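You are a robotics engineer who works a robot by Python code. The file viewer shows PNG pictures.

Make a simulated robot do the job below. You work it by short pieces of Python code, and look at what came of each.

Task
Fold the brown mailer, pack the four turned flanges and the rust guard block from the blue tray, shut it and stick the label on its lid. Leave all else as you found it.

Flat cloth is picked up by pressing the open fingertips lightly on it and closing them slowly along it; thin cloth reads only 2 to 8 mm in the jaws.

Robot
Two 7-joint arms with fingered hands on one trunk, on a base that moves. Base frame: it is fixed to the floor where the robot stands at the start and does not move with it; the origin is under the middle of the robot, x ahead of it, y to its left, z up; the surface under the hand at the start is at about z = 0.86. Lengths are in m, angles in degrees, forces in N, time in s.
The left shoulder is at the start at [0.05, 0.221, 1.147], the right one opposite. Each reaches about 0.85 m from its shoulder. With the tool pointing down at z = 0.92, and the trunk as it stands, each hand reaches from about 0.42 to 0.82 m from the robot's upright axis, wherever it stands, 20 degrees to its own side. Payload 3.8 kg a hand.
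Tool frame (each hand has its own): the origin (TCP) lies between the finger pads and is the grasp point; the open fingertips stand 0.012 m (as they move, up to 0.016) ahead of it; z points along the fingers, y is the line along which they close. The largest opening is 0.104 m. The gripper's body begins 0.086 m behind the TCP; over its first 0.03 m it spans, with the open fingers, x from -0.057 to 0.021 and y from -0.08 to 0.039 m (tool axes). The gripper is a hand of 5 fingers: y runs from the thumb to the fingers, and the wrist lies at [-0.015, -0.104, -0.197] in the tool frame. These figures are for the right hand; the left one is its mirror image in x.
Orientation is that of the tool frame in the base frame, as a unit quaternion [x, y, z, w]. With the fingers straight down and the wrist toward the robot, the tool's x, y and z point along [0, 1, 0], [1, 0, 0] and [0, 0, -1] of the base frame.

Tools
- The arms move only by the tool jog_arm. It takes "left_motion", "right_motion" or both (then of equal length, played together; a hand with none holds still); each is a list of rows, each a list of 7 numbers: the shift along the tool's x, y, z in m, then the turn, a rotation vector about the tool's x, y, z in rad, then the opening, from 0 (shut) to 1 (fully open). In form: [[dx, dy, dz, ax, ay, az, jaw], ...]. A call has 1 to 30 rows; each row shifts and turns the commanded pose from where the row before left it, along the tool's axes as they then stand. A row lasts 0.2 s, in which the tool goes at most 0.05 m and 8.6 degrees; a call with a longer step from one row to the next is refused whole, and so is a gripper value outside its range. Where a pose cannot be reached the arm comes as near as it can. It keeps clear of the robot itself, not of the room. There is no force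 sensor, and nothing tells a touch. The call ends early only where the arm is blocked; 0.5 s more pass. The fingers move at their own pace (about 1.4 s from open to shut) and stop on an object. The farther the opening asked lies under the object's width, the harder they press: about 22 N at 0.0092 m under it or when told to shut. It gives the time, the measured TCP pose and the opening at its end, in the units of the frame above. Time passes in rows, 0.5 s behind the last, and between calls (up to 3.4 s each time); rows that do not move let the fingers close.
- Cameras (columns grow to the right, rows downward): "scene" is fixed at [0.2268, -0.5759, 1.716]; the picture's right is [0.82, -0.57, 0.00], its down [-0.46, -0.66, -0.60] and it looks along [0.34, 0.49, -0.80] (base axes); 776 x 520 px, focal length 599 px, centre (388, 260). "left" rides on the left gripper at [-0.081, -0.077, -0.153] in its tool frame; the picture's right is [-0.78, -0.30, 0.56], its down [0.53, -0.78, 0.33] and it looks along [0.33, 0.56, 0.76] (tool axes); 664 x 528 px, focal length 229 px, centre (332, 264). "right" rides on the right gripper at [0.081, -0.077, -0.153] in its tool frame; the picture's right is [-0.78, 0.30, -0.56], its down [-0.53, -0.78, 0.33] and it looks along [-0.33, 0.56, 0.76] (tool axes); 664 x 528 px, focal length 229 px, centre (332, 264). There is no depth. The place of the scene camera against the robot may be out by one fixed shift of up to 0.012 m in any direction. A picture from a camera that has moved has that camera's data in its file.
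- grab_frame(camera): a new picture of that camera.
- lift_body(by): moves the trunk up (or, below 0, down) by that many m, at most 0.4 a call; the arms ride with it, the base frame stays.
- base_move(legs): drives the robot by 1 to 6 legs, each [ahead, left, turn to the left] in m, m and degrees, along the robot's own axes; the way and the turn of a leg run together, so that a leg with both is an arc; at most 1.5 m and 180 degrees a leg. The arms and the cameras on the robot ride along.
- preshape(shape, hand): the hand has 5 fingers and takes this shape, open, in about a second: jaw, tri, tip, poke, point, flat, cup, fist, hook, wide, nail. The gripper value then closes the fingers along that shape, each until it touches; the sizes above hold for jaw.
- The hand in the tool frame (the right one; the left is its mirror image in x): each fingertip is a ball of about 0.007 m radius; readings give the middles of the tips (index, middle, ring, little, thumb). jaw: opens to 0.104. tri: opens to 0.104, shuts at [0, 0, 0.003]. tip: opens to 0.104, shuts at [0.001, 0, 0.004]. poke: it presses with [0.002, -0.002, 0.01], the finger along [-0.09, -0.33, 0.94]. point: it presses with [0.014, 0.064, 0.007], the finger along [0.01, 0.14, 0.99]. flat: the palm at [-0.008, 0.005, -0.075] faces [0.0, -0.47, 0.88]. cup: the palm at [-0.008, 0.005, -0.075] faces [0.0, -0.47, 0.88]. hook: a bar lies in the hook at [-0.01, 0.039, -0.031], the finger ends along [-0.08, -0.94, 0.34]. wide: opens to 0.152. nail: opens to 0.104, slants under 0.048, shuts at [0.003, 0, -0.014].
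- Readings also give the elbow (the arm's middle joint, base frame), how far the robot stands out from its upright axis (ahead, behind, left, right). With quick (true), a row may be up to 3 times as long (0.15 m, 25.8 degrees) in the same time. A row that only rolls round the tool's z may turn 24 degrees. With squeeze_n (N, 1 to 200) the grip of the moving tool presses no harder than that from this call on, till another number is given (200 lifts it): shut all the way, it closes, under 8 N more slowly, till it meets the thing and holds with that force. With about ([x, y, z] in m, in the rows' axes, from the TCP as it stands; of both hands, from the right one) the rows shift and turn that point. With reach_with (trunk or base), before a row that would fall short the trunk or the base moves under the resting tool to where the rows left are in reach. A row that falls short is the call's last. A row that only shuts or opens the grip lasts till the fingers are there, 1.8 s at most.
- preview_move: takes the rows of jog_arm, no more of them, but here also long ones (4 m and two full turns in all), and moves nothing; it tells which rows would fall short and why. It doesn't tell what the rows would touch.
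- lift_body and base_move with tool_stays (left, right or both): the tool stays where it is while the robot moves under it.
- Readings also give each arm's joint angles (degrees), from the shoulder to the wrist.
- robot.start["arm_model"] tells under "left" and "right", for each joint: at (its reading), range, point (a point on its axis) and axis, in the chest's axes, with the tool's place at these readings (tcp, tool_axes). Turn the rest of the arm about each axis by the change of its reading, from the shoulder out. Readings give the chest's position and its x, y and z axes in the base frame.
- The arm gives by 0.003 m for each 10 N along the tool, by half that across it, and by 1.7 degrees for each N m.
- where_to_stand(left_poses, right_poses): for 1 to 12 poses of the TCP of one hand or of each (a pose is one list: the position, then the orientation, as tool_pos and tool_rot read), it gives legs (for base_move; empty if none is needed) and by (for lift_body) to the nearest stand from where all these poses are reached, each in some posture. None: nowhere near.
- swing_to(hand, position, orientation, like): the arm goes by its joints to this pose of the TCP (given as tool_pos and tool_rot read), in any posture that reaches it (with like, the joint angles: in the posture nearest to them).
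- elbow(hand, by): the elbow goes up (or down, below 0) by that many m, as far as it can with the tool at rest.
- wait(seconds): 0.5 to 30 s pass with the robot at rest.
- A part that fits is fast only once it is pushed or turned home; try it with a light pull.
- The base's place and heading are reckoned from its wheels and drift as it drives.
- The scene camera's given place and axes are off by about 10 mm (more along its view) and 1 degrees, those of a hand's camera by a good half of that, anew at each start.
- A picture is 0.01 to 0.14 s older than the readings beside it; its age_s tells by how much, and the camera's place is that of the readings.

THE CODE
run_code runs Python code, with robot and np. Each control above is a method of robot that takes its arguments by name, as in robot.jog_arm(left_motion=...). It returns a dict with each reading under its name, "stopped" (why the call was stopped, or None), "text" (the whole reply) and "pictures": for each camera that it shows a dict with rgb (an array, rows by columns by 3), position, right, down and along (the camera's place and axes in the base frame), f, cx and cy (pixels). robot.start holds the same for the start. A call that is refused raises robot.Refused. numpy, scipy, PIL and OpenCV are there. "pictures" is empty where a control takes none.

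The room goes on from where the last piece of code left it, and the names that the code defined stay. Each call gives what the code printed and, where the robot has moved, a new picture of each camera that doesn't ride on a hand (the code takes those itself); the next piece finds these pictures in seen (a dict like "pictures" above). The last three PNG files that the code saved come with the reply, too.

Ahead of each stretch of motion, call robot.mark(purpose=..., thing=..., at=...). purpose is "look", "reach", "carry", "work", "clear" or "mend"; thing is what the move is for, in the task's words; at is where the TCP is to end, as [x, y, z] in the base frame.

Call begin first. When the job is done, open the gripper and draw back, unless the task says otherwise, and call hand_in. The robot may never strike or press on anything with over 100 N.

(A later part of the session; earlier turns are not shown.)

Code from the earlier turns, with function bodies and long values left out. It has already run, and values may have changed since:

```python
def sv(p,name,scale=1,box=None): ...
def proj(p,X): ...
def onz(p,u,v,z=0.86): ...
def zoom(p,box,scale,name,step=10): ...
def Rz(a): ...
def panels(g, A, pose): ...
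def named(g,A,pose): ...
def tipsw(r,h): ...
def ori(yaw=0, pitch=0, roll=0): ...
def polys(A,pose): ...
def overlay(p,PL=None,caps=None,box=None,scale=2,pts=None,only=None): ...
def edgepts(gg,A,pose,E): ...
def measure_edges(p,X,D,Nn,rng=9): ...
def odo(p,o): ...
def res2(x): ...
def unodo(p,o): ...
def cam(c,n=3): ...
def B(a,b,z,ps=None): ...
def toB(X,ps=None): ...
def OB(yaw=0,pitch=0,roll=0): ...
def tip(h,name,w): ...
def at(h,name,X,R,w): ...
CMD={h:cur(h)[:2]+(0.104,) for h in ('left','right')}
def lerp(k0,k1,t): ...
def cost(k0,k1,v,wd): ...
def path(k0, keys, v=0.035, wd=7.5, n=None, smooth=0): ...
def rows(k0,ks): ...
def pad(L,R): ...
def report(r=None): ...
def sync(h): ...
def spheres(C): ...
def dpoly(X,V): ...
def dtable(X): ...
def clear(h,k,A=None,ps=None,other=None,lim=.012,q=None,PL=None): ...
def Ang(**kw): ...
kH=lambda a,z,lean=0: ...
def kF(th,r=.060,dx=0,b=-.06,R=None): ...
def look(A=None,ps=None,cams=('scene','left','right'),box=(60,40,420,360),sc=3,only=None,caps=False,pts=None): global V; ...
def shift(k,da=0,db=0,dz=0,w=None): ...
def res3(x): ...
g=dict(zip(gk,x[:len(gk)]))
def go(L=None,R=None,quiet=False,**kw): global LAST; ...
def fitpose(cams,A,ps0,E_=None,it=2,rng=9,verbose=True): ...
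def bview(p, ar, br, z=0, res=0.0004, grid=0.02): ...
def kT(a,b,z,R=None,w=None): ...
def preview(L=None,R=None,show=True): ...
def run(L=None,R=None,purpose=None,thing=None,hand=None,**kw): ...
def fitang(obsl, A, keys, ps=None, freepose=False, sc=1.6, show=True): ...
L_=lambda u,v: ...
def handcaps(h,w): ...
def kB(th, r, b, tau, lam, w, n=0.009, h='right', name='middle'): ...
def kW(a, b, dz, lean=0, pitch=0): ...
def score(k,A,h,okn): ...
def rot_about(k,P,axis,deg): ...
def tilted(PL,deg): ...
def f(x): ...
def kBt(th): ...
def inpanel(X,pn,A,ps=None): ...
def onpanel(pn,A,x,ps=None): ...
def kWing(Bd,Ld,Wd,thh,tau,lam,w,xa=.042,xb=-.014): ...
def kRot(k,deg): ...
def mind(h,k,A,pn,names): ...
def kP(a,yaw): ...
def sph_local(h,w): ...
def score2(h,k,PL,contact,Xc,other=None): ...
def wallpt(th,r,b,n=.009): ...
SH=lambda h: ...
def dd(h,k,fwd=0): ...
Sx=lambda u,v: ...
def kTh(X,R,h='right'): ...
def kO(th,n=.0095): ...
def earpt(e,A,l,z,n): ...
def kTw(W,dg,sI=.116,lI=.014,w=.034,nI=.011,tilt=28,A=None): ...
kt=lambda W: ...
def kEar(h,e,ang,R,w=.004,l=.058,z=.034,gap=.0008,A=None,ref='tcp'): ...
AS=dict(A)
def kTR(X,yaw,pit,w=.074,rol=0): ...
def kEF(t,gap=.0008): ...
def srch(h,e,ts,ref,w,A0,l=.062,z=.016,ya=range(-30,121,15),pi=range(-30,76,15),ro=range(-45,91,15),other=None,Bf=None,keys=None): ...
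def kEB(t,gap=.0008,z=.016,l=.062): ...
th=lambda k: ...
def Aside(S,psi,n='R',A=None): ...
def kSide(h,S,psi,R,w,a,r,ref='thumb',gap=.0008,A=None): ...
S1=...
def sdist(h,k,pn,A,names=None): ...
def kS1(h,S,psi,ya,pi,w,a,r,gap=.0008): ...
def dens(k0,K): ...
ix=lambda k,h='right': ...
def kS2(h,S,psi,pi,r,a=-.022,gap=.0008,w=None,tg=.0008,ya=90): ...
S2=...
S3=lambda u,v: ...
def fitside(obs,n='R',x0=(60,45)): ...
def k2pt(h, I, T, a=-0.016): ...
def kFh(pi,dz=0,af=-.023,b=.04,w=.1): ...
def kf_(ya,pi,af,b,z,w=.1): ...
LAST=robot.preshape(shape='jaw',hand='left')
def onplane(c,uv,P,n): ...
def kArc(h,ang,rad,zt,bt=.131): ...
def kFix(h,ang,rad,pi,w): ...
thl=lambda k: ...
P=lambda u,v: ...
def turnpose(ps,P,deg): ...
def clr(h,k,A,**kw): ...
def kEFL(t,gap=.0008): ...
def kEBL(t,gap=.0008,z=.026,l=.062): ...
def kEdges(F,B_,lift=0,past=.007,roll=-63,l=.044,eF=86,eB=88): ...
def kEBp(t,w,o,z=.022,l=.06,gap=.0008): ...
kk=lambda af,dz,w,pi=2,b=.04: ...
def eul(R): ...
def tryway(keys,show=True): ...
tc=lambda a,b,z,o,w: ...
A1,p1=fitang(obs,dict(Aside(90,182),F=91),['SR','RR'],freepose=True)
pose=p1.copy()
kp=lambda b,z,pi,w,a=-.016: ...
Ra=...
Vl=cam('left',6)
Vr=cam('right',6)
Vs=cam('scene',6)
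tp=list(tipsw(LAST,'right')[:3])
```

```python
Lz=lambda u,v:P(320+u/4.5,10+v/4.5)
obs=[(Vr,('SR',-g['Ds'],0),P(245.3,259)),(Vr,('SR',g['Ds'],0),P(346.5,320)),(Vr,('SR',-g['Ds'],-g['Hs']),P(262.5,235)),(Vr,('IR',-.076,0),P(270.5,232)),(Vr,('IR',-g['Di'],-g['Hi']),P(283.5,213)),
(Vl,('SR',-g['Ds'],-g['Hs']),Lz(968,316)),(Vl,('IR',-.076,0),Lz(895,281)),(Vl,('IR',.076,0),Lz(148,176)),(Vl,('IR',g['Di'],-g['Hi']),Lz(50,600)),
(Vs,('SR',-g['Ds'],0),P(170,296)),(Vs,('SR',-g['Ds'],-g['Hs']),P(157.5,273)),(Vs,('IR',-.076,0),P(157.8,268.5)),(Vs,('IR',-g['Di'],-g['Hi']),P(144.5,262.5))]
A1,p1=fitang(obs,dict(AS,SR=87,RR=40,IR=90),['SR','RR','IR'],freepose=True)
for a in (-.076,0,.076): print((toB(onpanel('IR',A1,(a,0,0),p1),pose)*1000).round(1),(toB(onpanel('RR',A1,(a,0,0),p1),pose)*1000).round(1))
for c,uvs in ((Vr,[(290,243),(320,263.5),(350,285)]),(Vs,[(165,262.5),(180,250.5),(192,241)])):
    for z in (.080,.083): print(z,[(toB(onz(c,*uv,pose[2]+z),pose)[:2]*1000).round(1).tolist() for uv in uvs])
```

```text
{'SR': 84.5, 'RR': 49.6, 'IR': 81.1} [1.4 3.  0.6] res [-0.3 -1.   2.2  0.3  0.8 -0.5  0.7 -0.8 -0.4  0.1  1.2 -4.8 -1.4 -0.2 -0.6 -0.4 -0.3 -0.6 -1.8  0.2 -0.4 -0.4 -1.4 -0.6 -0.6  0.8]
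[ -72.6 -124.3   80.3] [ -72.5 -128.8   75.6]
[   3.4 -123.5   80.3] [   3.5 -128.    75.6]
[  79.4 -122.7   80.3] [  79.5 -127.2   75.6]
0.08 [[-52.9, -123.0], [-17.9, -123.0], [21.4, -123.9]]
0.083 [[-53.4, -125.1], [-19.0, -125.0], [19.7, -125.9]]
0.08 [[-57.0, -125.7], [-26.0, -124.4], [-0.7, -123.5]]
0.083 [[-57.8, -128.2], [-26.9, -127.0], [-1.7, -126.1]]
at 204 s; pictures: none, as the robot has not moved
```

```python
import inspect
AS.update(SR=84.5,RR=48,IR=81)
look(AS,box=(40,40,520,400),sc=3)
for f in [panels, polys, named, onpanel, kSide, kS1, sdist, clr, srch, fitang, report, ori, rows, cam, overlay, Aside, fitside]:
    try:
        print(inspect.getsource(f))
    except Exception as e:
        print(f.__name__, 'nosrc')
print(S1); print(S2); print(p1, A1)
```

```text
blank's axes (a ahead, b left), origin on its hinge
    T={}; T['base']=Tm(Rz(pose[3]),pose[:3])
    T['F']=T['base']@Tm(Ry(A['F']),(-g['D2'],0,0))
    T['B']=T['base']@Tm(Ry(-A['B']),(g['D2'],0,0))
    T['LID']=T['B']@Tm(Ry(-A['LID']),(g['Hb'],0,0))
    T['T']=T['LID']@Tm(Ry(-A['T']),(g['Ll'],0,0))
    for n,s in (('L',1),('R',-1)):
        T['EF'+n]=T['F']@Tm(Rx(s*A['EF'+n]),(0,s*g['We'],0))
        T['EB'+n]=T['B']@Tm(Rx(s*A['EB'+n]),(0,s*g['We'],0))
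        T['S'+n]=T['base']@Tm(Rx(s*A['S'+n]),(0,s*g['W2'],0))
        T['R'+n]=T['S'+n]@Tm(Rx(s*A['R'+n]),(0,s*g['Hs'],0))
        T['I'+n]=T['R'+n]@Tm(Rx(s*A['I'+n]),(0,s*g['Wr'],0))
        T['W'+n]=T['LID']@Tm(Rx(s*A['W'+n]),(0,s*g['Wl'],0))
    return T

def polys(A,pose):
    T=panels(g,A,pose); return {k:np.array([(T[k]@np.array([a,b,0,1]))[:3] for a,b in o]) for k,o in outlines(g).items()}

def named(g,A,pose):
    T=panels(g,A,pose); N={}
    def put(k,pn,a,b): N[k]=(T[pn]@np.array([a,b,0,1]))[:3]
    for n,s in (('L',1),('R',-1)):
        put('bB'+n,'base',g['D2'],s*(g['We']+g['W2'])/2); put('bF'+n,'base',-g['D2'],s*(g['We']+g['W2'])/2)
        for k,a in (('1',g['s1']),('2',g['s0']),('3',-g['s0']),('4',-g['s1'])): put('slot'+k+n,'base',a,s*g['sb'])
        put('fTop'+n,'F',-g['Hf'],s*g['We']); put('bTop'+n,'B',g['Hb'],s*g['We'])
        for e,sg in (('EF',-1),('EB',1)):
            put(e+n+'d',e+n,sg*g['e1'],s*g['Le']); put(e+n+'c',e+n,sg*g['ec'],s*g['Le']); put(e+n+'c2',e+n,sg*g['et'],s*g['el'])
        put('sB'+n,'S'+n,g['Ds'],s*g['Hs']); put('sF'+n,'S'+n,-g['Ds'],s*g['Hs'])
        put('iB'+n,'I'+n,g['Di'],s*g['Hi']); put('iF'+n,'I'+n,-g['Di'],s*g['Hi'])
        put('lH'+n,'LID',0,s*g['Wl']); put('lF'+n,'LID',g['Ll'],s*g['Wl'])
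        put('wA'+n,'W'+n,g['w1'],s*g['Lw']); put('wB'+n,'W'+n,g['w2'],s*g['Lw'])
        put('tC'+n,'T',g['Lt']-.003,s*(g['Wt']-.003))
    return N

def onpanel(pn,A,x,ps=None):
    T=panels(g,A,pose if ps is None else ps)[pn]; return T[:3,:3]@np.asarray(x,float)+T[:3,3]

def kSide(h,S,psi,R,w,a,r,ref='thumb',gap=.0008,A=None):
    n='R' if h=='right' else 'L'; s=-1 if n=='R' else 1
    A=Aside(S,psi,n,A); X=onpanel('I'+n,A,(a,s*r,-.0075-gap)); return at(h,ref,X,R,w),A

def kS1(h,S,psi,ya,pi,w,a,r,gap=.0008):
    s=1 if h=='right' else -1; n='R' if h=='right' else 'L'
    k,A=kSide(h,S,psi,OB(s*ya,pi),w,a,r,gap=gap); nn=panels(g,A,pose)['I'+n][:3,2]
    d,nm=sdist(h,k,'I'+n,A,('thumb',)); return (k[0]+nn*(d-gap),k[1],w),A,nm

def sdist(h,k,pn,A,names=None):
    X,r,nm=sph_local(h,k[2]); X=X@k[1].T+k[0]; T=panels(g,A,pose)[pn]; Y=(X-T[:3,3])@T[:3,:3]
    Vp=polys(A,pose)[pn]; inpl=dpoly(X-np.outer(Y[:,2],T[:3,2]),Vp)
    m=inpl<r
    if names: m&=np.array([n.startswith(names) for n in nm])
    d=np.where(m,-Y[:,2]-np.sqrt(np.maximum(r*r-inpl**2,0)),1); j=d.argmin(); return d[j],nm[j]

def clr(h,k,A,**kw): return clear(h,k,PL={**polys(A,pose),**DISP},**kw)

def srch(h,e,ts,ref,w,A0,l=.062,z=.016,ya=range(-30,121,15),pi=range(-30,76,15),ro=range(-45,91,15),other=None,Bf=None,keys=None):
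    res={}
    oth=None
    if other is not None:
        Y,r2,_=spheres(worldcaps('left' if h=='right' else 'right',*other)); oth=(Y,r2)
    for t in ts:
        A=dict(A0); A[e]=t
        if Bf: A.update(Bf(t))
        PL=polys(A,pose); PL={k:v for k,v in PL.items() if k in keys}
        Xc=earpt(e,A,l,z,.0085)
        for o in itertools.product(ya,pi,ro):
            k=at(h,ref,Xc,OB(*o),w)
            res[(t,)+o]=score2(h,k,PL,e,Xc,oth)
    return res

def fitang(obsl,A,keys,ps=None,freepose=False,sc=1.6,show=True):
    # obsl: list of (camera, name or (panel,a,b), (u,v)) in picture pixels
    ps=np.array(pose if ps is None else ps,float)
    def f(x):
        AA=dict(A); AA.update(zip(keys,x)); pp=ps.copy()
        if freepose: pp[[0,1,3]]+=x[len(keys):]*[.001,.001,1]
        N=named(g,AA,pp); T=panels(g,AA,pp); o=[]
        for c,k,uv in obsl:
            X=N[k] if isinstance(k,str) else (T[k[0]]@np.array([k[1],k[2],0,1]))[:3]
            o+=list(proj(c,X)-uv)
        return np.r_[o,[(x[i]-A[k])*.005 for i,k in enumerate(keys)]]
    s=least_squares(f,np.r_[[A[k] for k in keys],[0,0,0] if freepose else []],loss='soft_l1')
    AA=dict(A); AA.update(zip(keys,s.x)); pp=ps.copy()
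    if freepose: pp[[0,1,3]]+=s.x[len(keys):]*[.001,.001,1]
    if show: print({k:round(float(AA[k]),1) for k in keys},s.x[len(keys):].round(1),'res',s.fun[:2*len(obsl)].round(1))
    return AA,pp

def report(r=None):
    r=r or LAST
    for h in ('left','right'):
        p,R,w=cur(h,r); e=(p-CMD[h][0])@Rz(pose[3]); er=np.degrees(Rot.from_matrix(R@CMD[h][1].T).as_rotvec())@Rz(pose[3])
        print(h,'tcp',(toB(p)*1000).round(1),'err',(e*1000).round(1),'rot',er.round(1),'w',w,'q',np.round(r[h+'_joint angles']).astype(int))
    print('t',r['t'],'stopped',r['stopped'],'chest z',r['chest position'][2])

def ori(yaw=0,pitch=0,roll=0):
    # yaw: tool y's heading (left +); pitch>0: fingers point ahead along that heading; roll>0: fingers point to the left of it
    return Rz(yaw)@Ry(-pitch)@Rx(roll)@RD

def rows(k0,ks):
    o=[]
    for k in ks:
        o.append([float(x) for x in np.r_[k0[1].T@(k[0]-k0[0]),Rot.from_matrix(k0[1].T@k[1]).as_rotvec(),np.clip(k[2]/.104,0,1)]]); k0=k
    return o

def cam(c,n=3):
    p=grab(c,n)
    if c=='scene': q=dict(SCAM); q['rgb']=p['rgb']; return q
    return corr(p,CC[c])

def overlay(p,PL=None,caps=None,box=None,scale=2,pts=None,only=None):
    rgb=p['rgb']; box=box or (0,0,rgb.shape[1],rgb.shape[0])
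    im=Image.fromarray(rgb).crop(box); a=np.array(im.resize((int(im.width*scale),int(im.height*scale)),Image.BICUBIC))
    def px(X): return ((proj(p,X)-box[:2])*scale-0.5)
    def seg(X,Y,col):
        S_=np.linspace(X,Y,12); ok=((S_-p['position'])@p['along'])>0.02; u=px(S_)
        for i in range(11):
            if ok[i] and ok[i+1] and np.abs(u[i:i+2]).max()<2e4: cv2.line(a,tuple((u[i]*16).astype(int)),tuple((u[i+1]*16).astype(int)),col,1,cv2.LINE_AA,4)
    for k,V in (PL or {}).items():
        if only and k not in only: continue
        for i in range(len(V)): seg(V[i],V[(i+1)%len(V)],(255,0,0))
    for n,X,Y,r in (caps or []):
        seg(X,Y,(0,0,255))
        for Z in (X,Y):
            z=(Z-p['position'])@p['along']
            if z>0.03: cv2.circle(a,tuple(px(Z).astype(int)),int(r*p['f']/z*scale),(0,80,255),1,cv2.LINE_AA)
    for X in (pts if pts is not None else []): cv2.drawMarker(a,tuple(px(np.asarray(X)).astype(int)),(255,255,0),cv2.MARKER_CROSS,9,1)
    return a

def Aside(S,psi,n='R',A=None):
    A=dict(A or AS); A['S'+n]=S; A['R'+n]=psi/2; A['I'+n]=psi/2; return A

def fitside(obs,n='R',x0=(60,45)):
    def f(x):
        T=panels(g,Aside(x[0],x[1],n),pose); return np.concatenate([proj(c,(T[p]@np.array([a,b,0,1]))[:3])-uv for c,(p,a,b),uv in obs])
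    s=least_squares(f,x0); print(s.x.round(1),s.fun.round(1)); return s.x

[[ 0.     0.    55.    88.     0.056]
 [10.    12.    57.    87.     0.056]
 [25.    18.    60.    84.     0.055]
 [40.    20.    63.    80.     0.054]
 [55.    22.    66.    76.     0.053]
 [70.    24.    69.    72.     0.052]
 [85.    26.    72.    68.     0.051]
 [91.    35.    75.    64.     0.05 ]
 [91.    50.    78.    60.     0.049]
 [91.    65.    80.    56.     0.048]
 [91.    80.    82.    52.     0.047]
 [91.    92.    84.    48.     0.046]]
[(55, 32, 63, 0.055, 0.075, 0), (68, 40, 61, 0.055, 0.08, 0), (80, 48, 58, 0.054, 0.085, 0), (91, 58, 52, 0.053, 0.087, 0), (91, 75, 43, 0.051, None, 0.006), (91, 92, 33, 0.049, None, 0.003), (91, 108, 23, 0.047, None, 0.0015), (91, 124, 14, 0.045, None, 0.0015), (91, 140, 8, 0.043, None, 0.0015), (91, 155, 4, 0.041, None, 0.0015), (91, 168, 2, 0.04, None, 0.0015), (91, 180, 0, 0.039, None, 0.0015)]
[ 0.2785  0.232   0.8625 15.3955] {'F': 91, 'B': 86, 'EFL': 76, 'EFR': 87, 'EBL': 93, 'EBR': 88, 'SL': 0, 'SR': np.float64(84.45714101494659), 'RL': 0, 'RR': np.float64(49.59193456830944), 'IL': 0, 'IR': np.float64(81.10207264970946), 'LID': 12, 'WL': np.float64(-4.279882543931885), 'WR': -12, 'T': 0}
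at 204 s; pictures: scene.png, left.png, right.png
```

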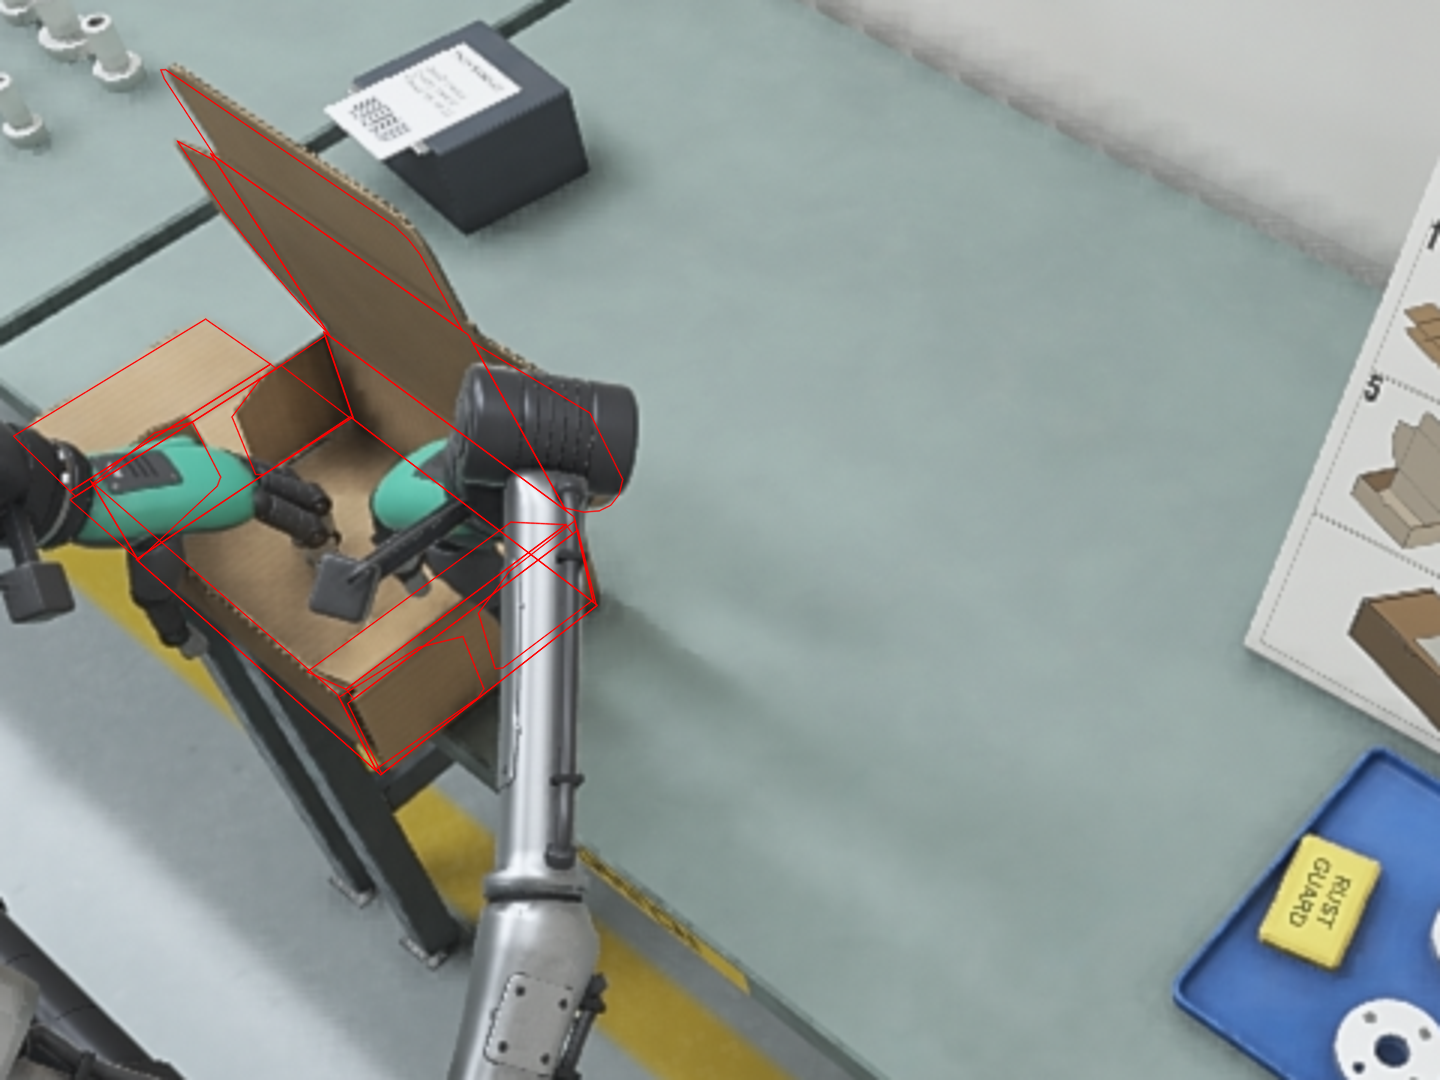

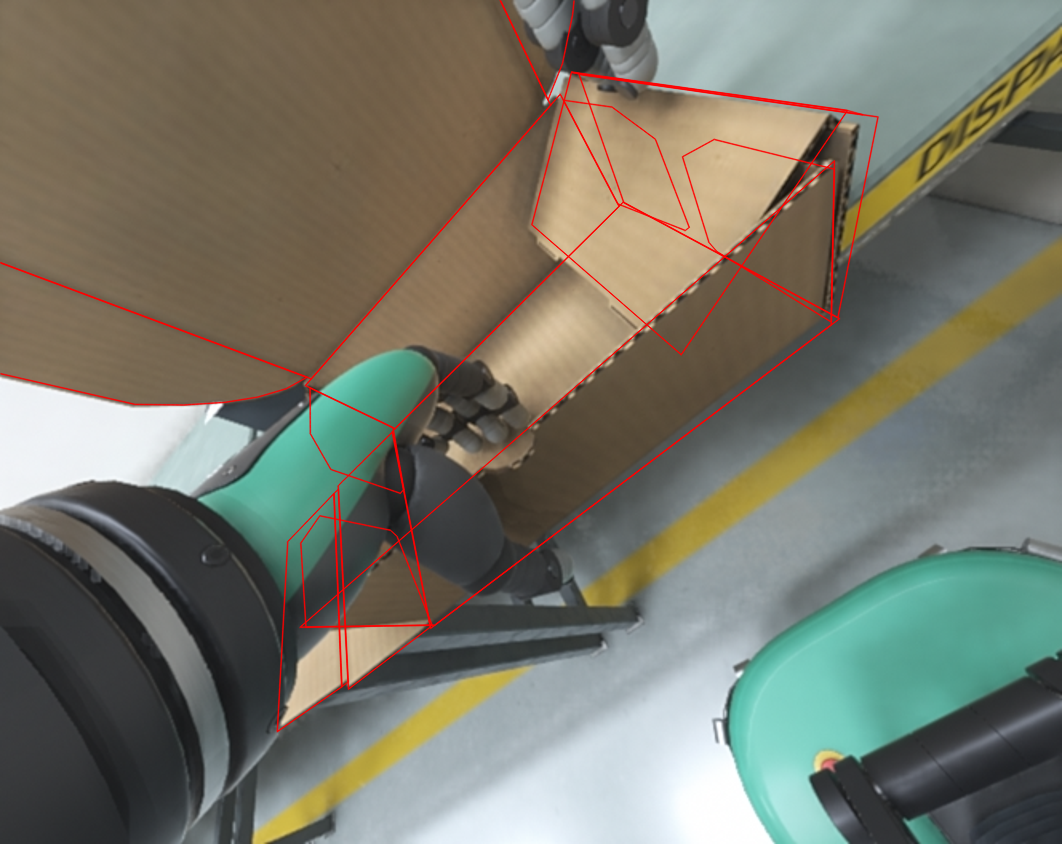

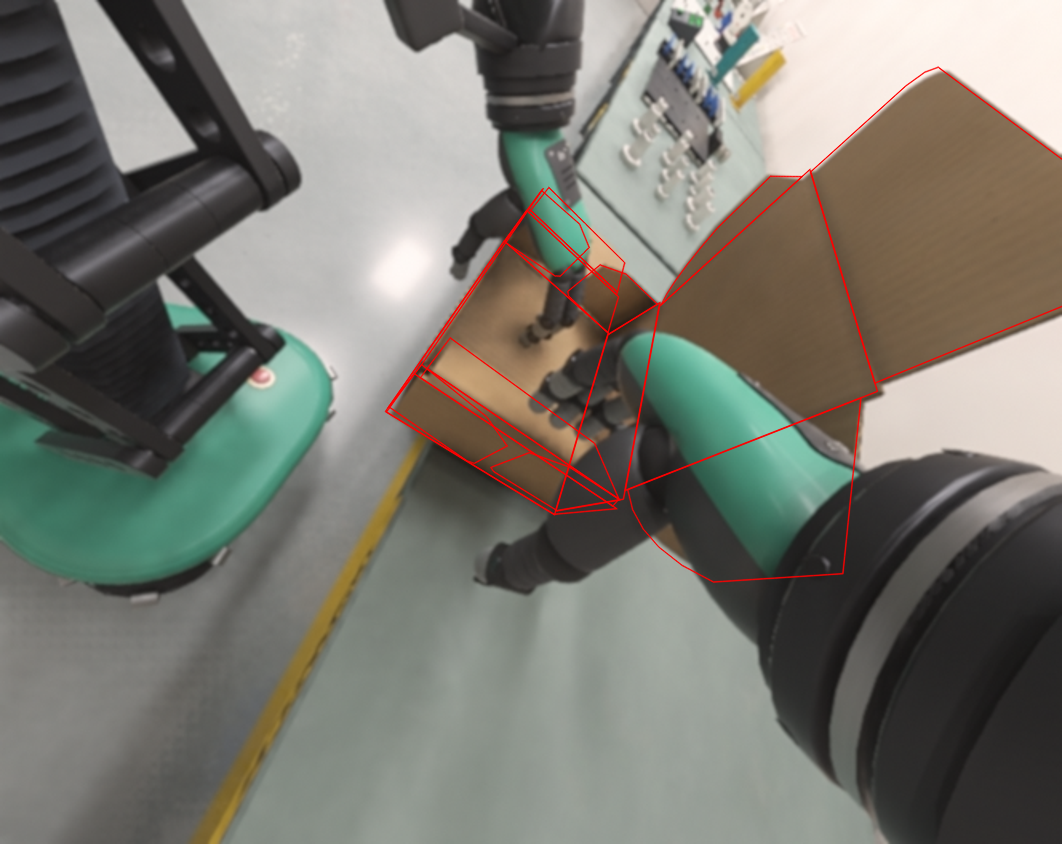

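```python
pose=p1.copy(); AS.update(A1)
PL=polys(AS,pose)
tp=tipsw(LAST,'right')
print((np.array([toB(x) for x in tp])*1000).round(1))
for nm_,x in (('Rh',onpanel('RR',AS,(0,0,0))),('Ih',onpanel('IR',AS,(0,0,0)))): print(nm_,(toB(x)*1000).round(1))
V={c:cam(c,6) for c in ('left','right','scene')}
sv(overlay(V['left'],PL,None,(320,20,570,230),5,only=('SR','RR','IR','F'),pts=tp),'left.png')
sv(overlay(V['right'],PL,None,(230,190,420,340),6,only=('SR','RR','IR','F'),pts=tp),'right.png')
sv(overlay(V['scene'],PL,None,(120,190,260,310),8,only=('SR','RR','IR','F'),pts=tp),'scene.png')
```

```text
[[ -15.4 -116.1   99. ]
 [   1.1 -116.6   98.6]
 [  18.7 -117.1  101.4]
 [  33.1 -115.4  116.8]
 [  -9.9 -212.6   99.8]]
Rh [  -0.  -130.6   75.6]
Ih [  -0.  -126.1   80.3]
at 204 s; pictures: left.png, right.png, scene.png
```

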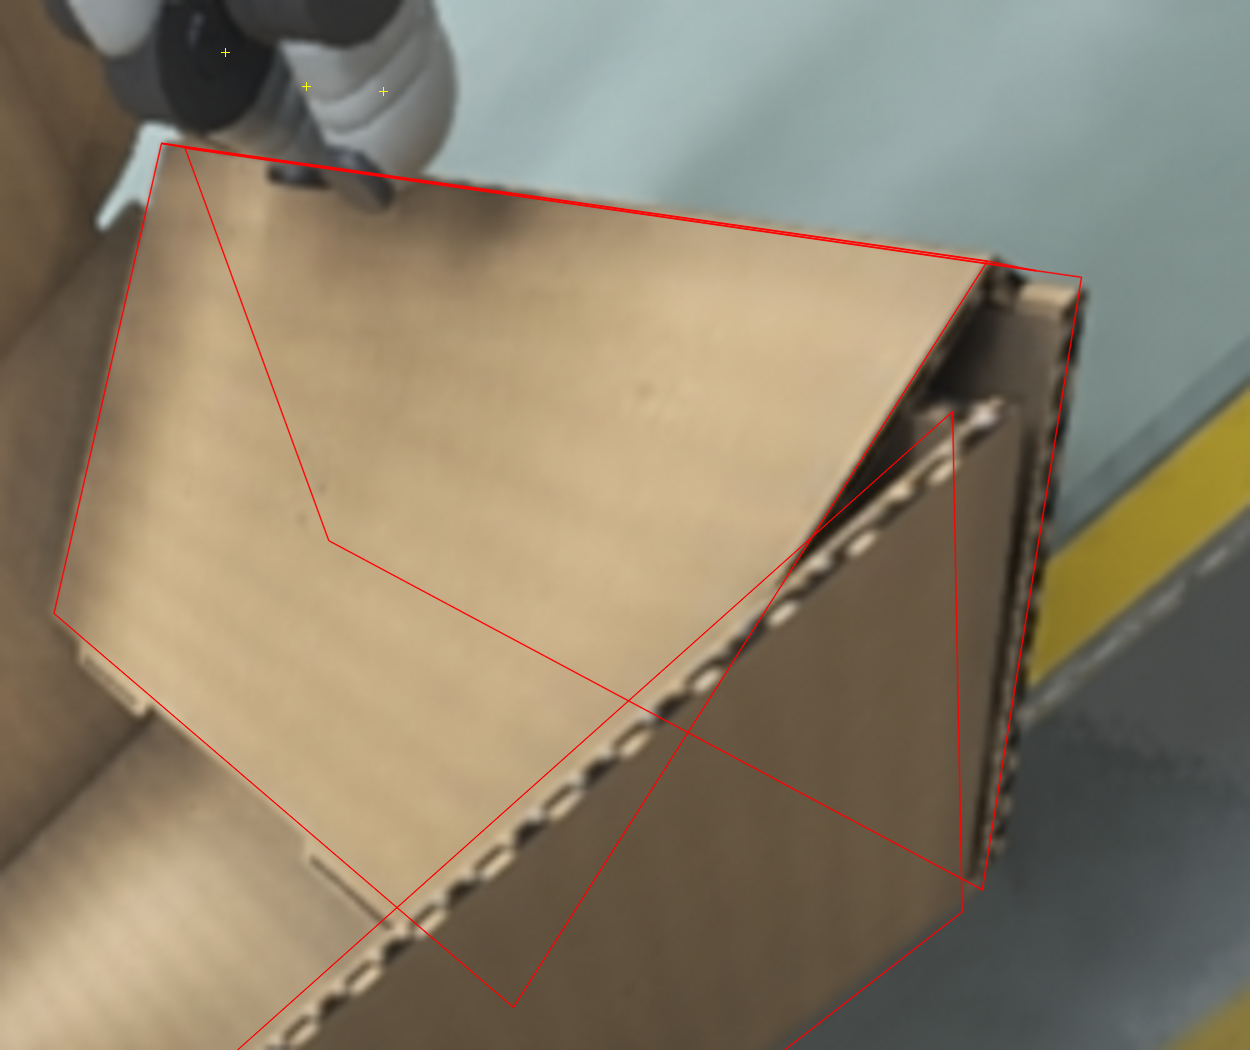

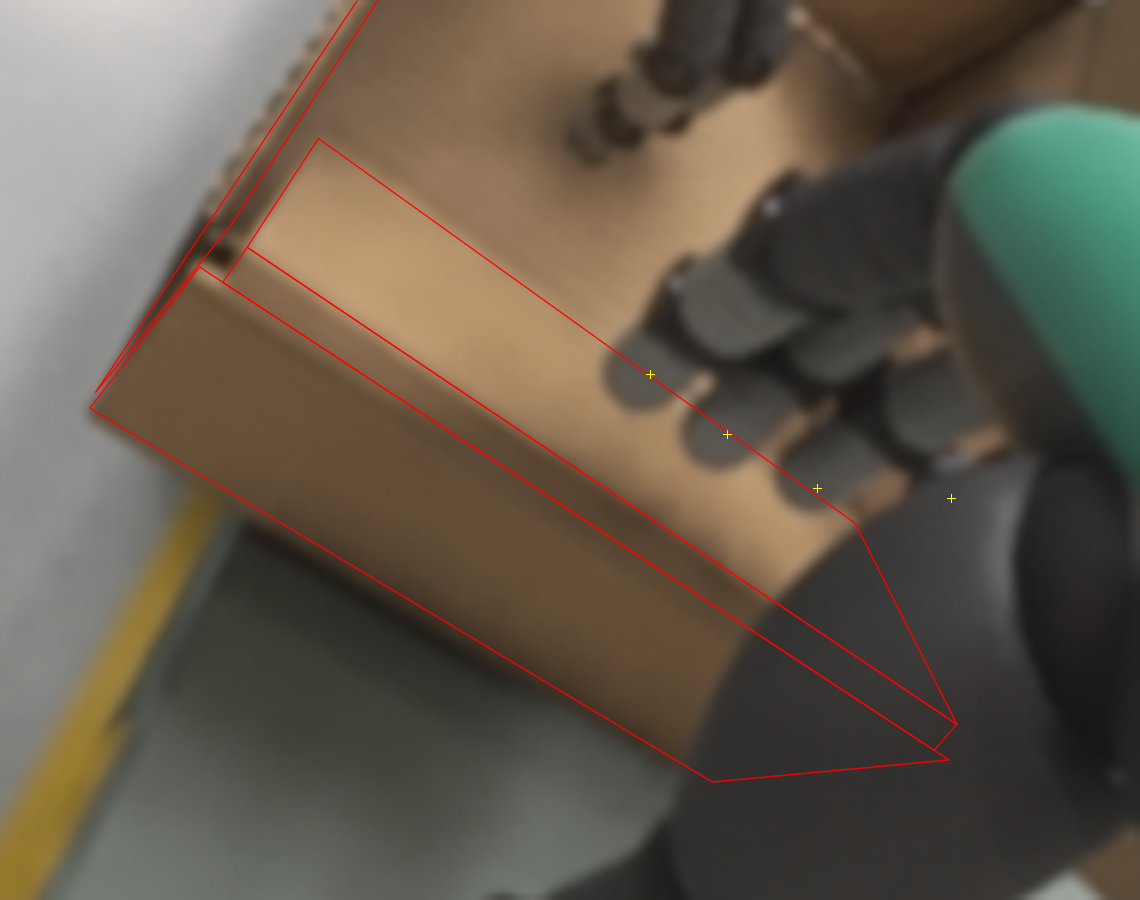

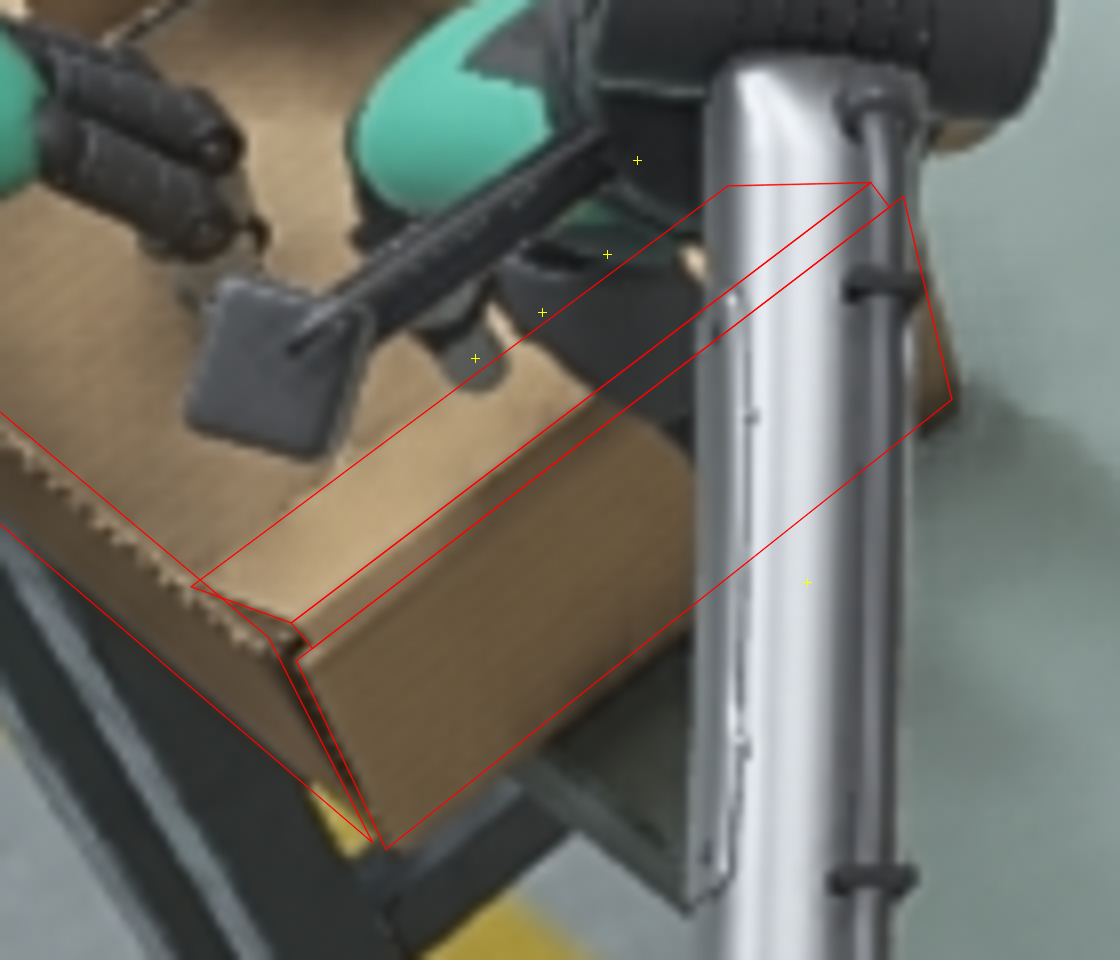

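```python
k0=CMD['right']; tb=np.array([toB(x) for x in tipsw(LAST,'right')])
def kr(b,z,a=None,k0=k0,tb=tb): # middle fingertip to (b,z) mm, right hand, attitude kept
    d=np.array([0 if a is None else a/1000-tb[1,0],b/1000-tb[1,1],z/1000-tb[1,2]]); return (k0[0]+Rz(pose[3])@d,k0[1],k0[2])
K=[kr(-122,94),kr(-124.5,90),kr(-124.5,87),kr(-123.5,85),kr(-121.5,83),kr(-119.5,81),kr(-118,79.5)]
run(R=K,purpose='work',thing='right wall of the brown mailer')
def side_pics(A=None,n='R',m=4):
    global V
    A=A or AS; PL=polys(A,pose); h='right' if n=='R' else 'left'; tp=tipsw(LAST,h)
    print('tips',(np.array([toB(x) for x in tp])*1000).round(1).tolist())
    V={c:cam(c,m) for c in ('left','right','scene')}
    X=np.vstack([PL['S'+n],PL['I'+n]])
    for c in V:
        u=proj(V[c],X); lo=u.min(0)-14; hi=u.max(0)+14; H,W=V[c]['rgb'].shape[:2]
        bx=(int(max(0,lo[0])),int(max(0,lo[1])),int(min(W,hi[0])),int(min(H,hi[1]))); sc=int(min(8,1200/max(bx[2]-bx[0],bx[3]-bx[1])))
        print(c,bx,sc); BX[c]=(bx,sc)
        sv(overlay(V[c],PL,None,bx,sc,only=('S'+n,'R'+n,'I'+n),pts=tp),c+'.png')
BX={}
def Q(c,u,v): bx,sc=BX[c]; return np.array([bx[0]+(u+.5)/sc,bx[1]+(v+.5)/sc])
side_pics(dict(AS,SR=89,RR=75,IR=81))
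```

```text
left tcp [-56.9  24.8  10. ] err [-0.5 -0.   4.5] rot [-0.  -1.1 -0.1] w 0.0703 q [  74   50 -113  135   12  -73   95]
right tcp [  -9.6 -164.7   84.4] err [0.2 1.1 0.5] rot [0.2 0.1 0.3] w 0.0799 q [ 26  40 -29 114  77 -85 -45]
t 205.7 stopped None chest z 1.2508
tips [[-15.2, -116.9, 81.1], [0.6, -117.8, 80.5], [18.9, -117.9, 83.7], [33.4, -117.0, 99.2], [-9.7, -213.3, 81.4]]
left (333, 42, 535, 235) 5
right (234, 203, 414, 332) 6
scene (139, 197, 252, 310) 8
at 206 s; pictures: scene, left.png, right.png, scene.png
```

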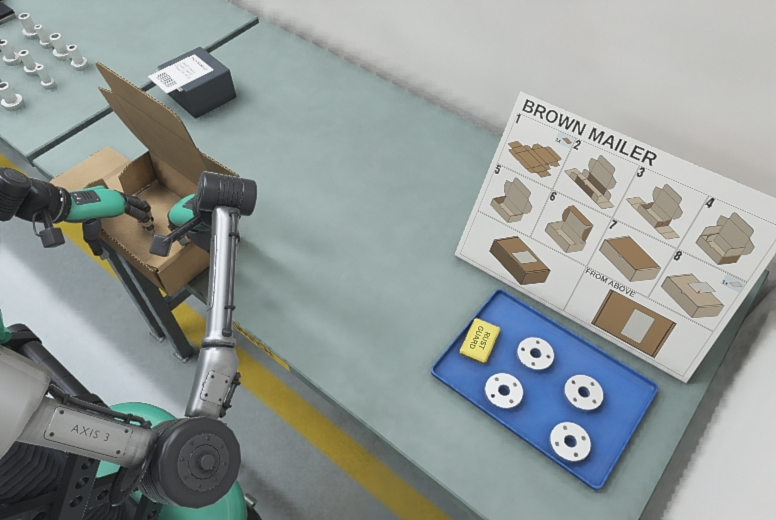

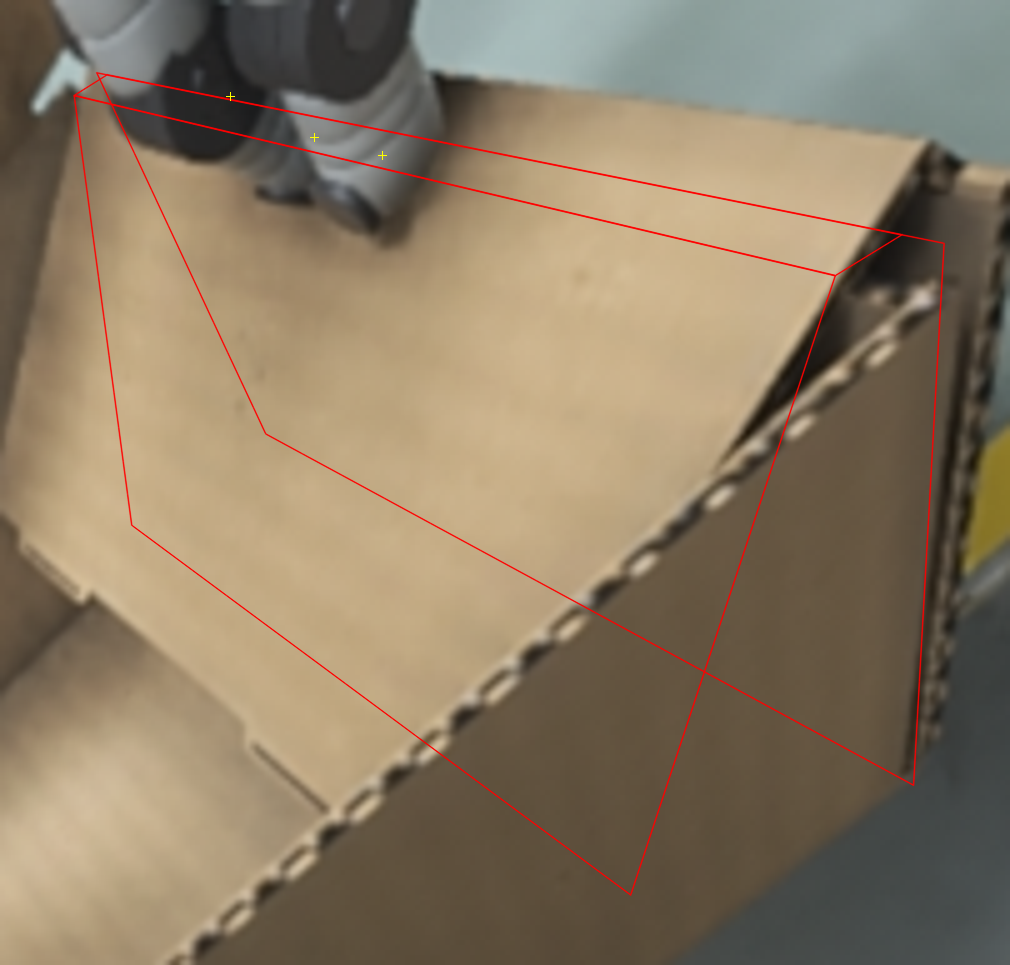

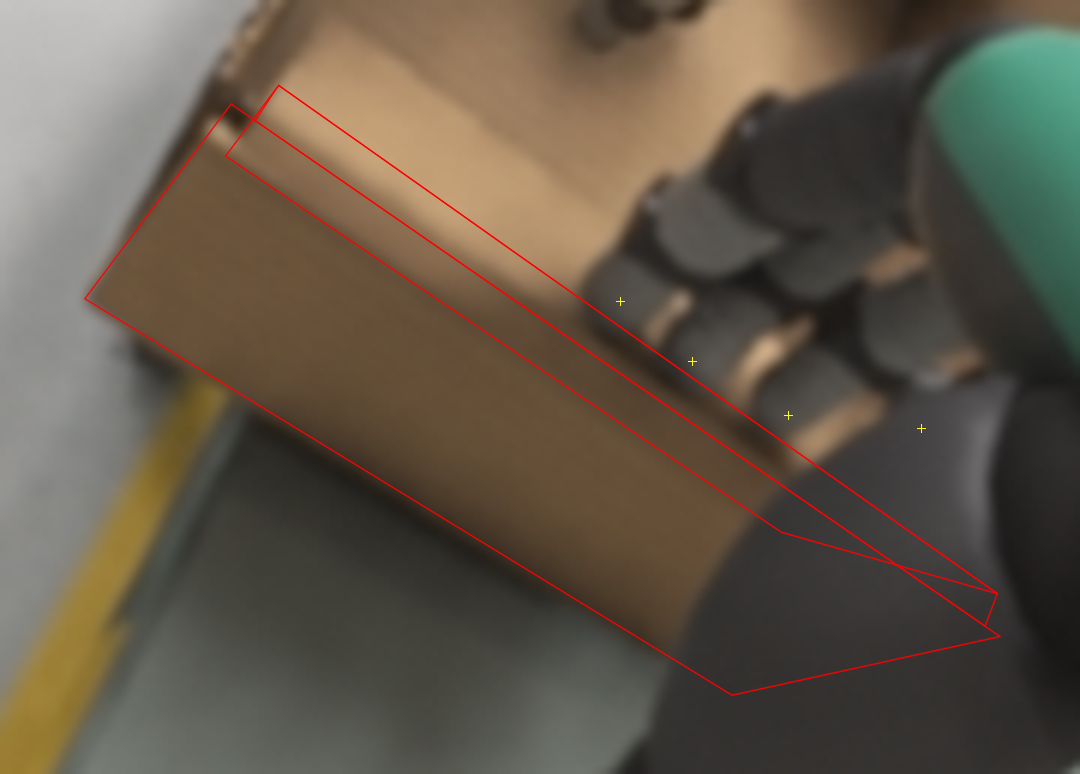

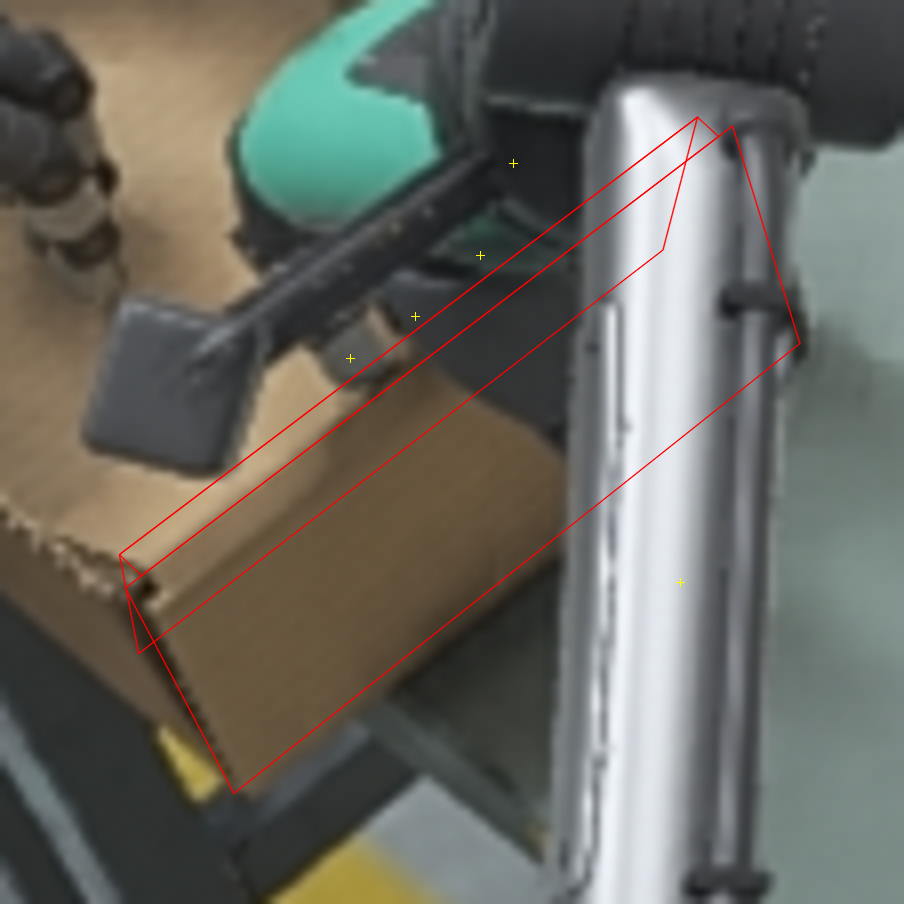

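```python
D_=g['Di'];Hi=g['Hi'];Ds=g['Ds'];Hs=g['Hs']
ob=[(V['left'],('IR',-D_,0),Q('left',932,146)),(V['left'],('IR',g['s1'],-Hi),Q('left',22,533)),(V['left'],('IR',g['s0'],-Hi),Q('left',93,592)),(V['left'],('IR',-g['s0'],-Hi),Q('left',246,722)),
(V['right'],('SR',-Ds,-Hs),Q('right',208,120)),(V['right'],('SR',-Ds,0),Q('right',88,298)),(V['right'],('IR',-D_,-Hi),Q('right',333,17)),
(V['scene'],('SR',-Ds,-Hs),Q('scene',157,610)),(V['scene'],('SR',-Ds,0),Q('scene',238,797))]
A2,p2=fitang(ob,AS,['SR','RR','IR'],freepose=False)
A3,p3=fitang(ob,AS,['SR','RR','IR'],freepose=True)
for A_,p_ in ((A2,p2),(A3,p3)):
    T=panels(g,A_,p_)['IR']; print((toB(T[:3,3])*1000).round(1),[round(float(-(x-T[:3,3])@T[:3,2])*1000,1) for x in tipsw(LAST,'right')])
print((toB(V['left']['position'])*1000).round(),(toB(V['right']['position'])*1000).round(),(toB(V['scene']['position'])*1000).round())
PL=polys(A2,pose); tp=tipsw(LAST,'right')
for c in V: sv(overlay(V[c],PL,None,(BX[c][0][0]-10,BX[c][0][1]-10,BX[c][0][2]+15,BX[c][0][3]+5),BX[c][1],only=('SR','RR','IR'),pts=tp),c+'.png')
```

```text
{'SR': 83.5, 'RR': 47.2, 'IR': 83.4} [] res [-5.   0.4 -0.  -1.7 -0.  -1.4  0.4 -0.8 -0.3  3.5 -0.6  0.  -1.1 -0.6 -1.1 -0.3 -0.6 -0.5]
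{'SR': 83.3, 'RR': 46.9, 'IR': 83.8} [-1.8  0.2  0.6] res [-3.5 -0.2 -0.4 -0.5 -0.1 -0.3  0.9 -0.1 -0.9  3.5 -1.  -0.1 -2.  -1.  -1.1  0.  -0.7 -0.3]
[  -0.  -127.7   80.4] [6.6, 5.6, 8.1, 21.5, -47.1]
[  -0.4 -127.2   80.4] [6.4, 5.3, 7.8, 21.1, -47.3]
[-159.  -43.  164.] [ -86. -247.  238.] [-270. -775.  854.]
at 206 s; pictures: left.png, right.png, scene.png
```

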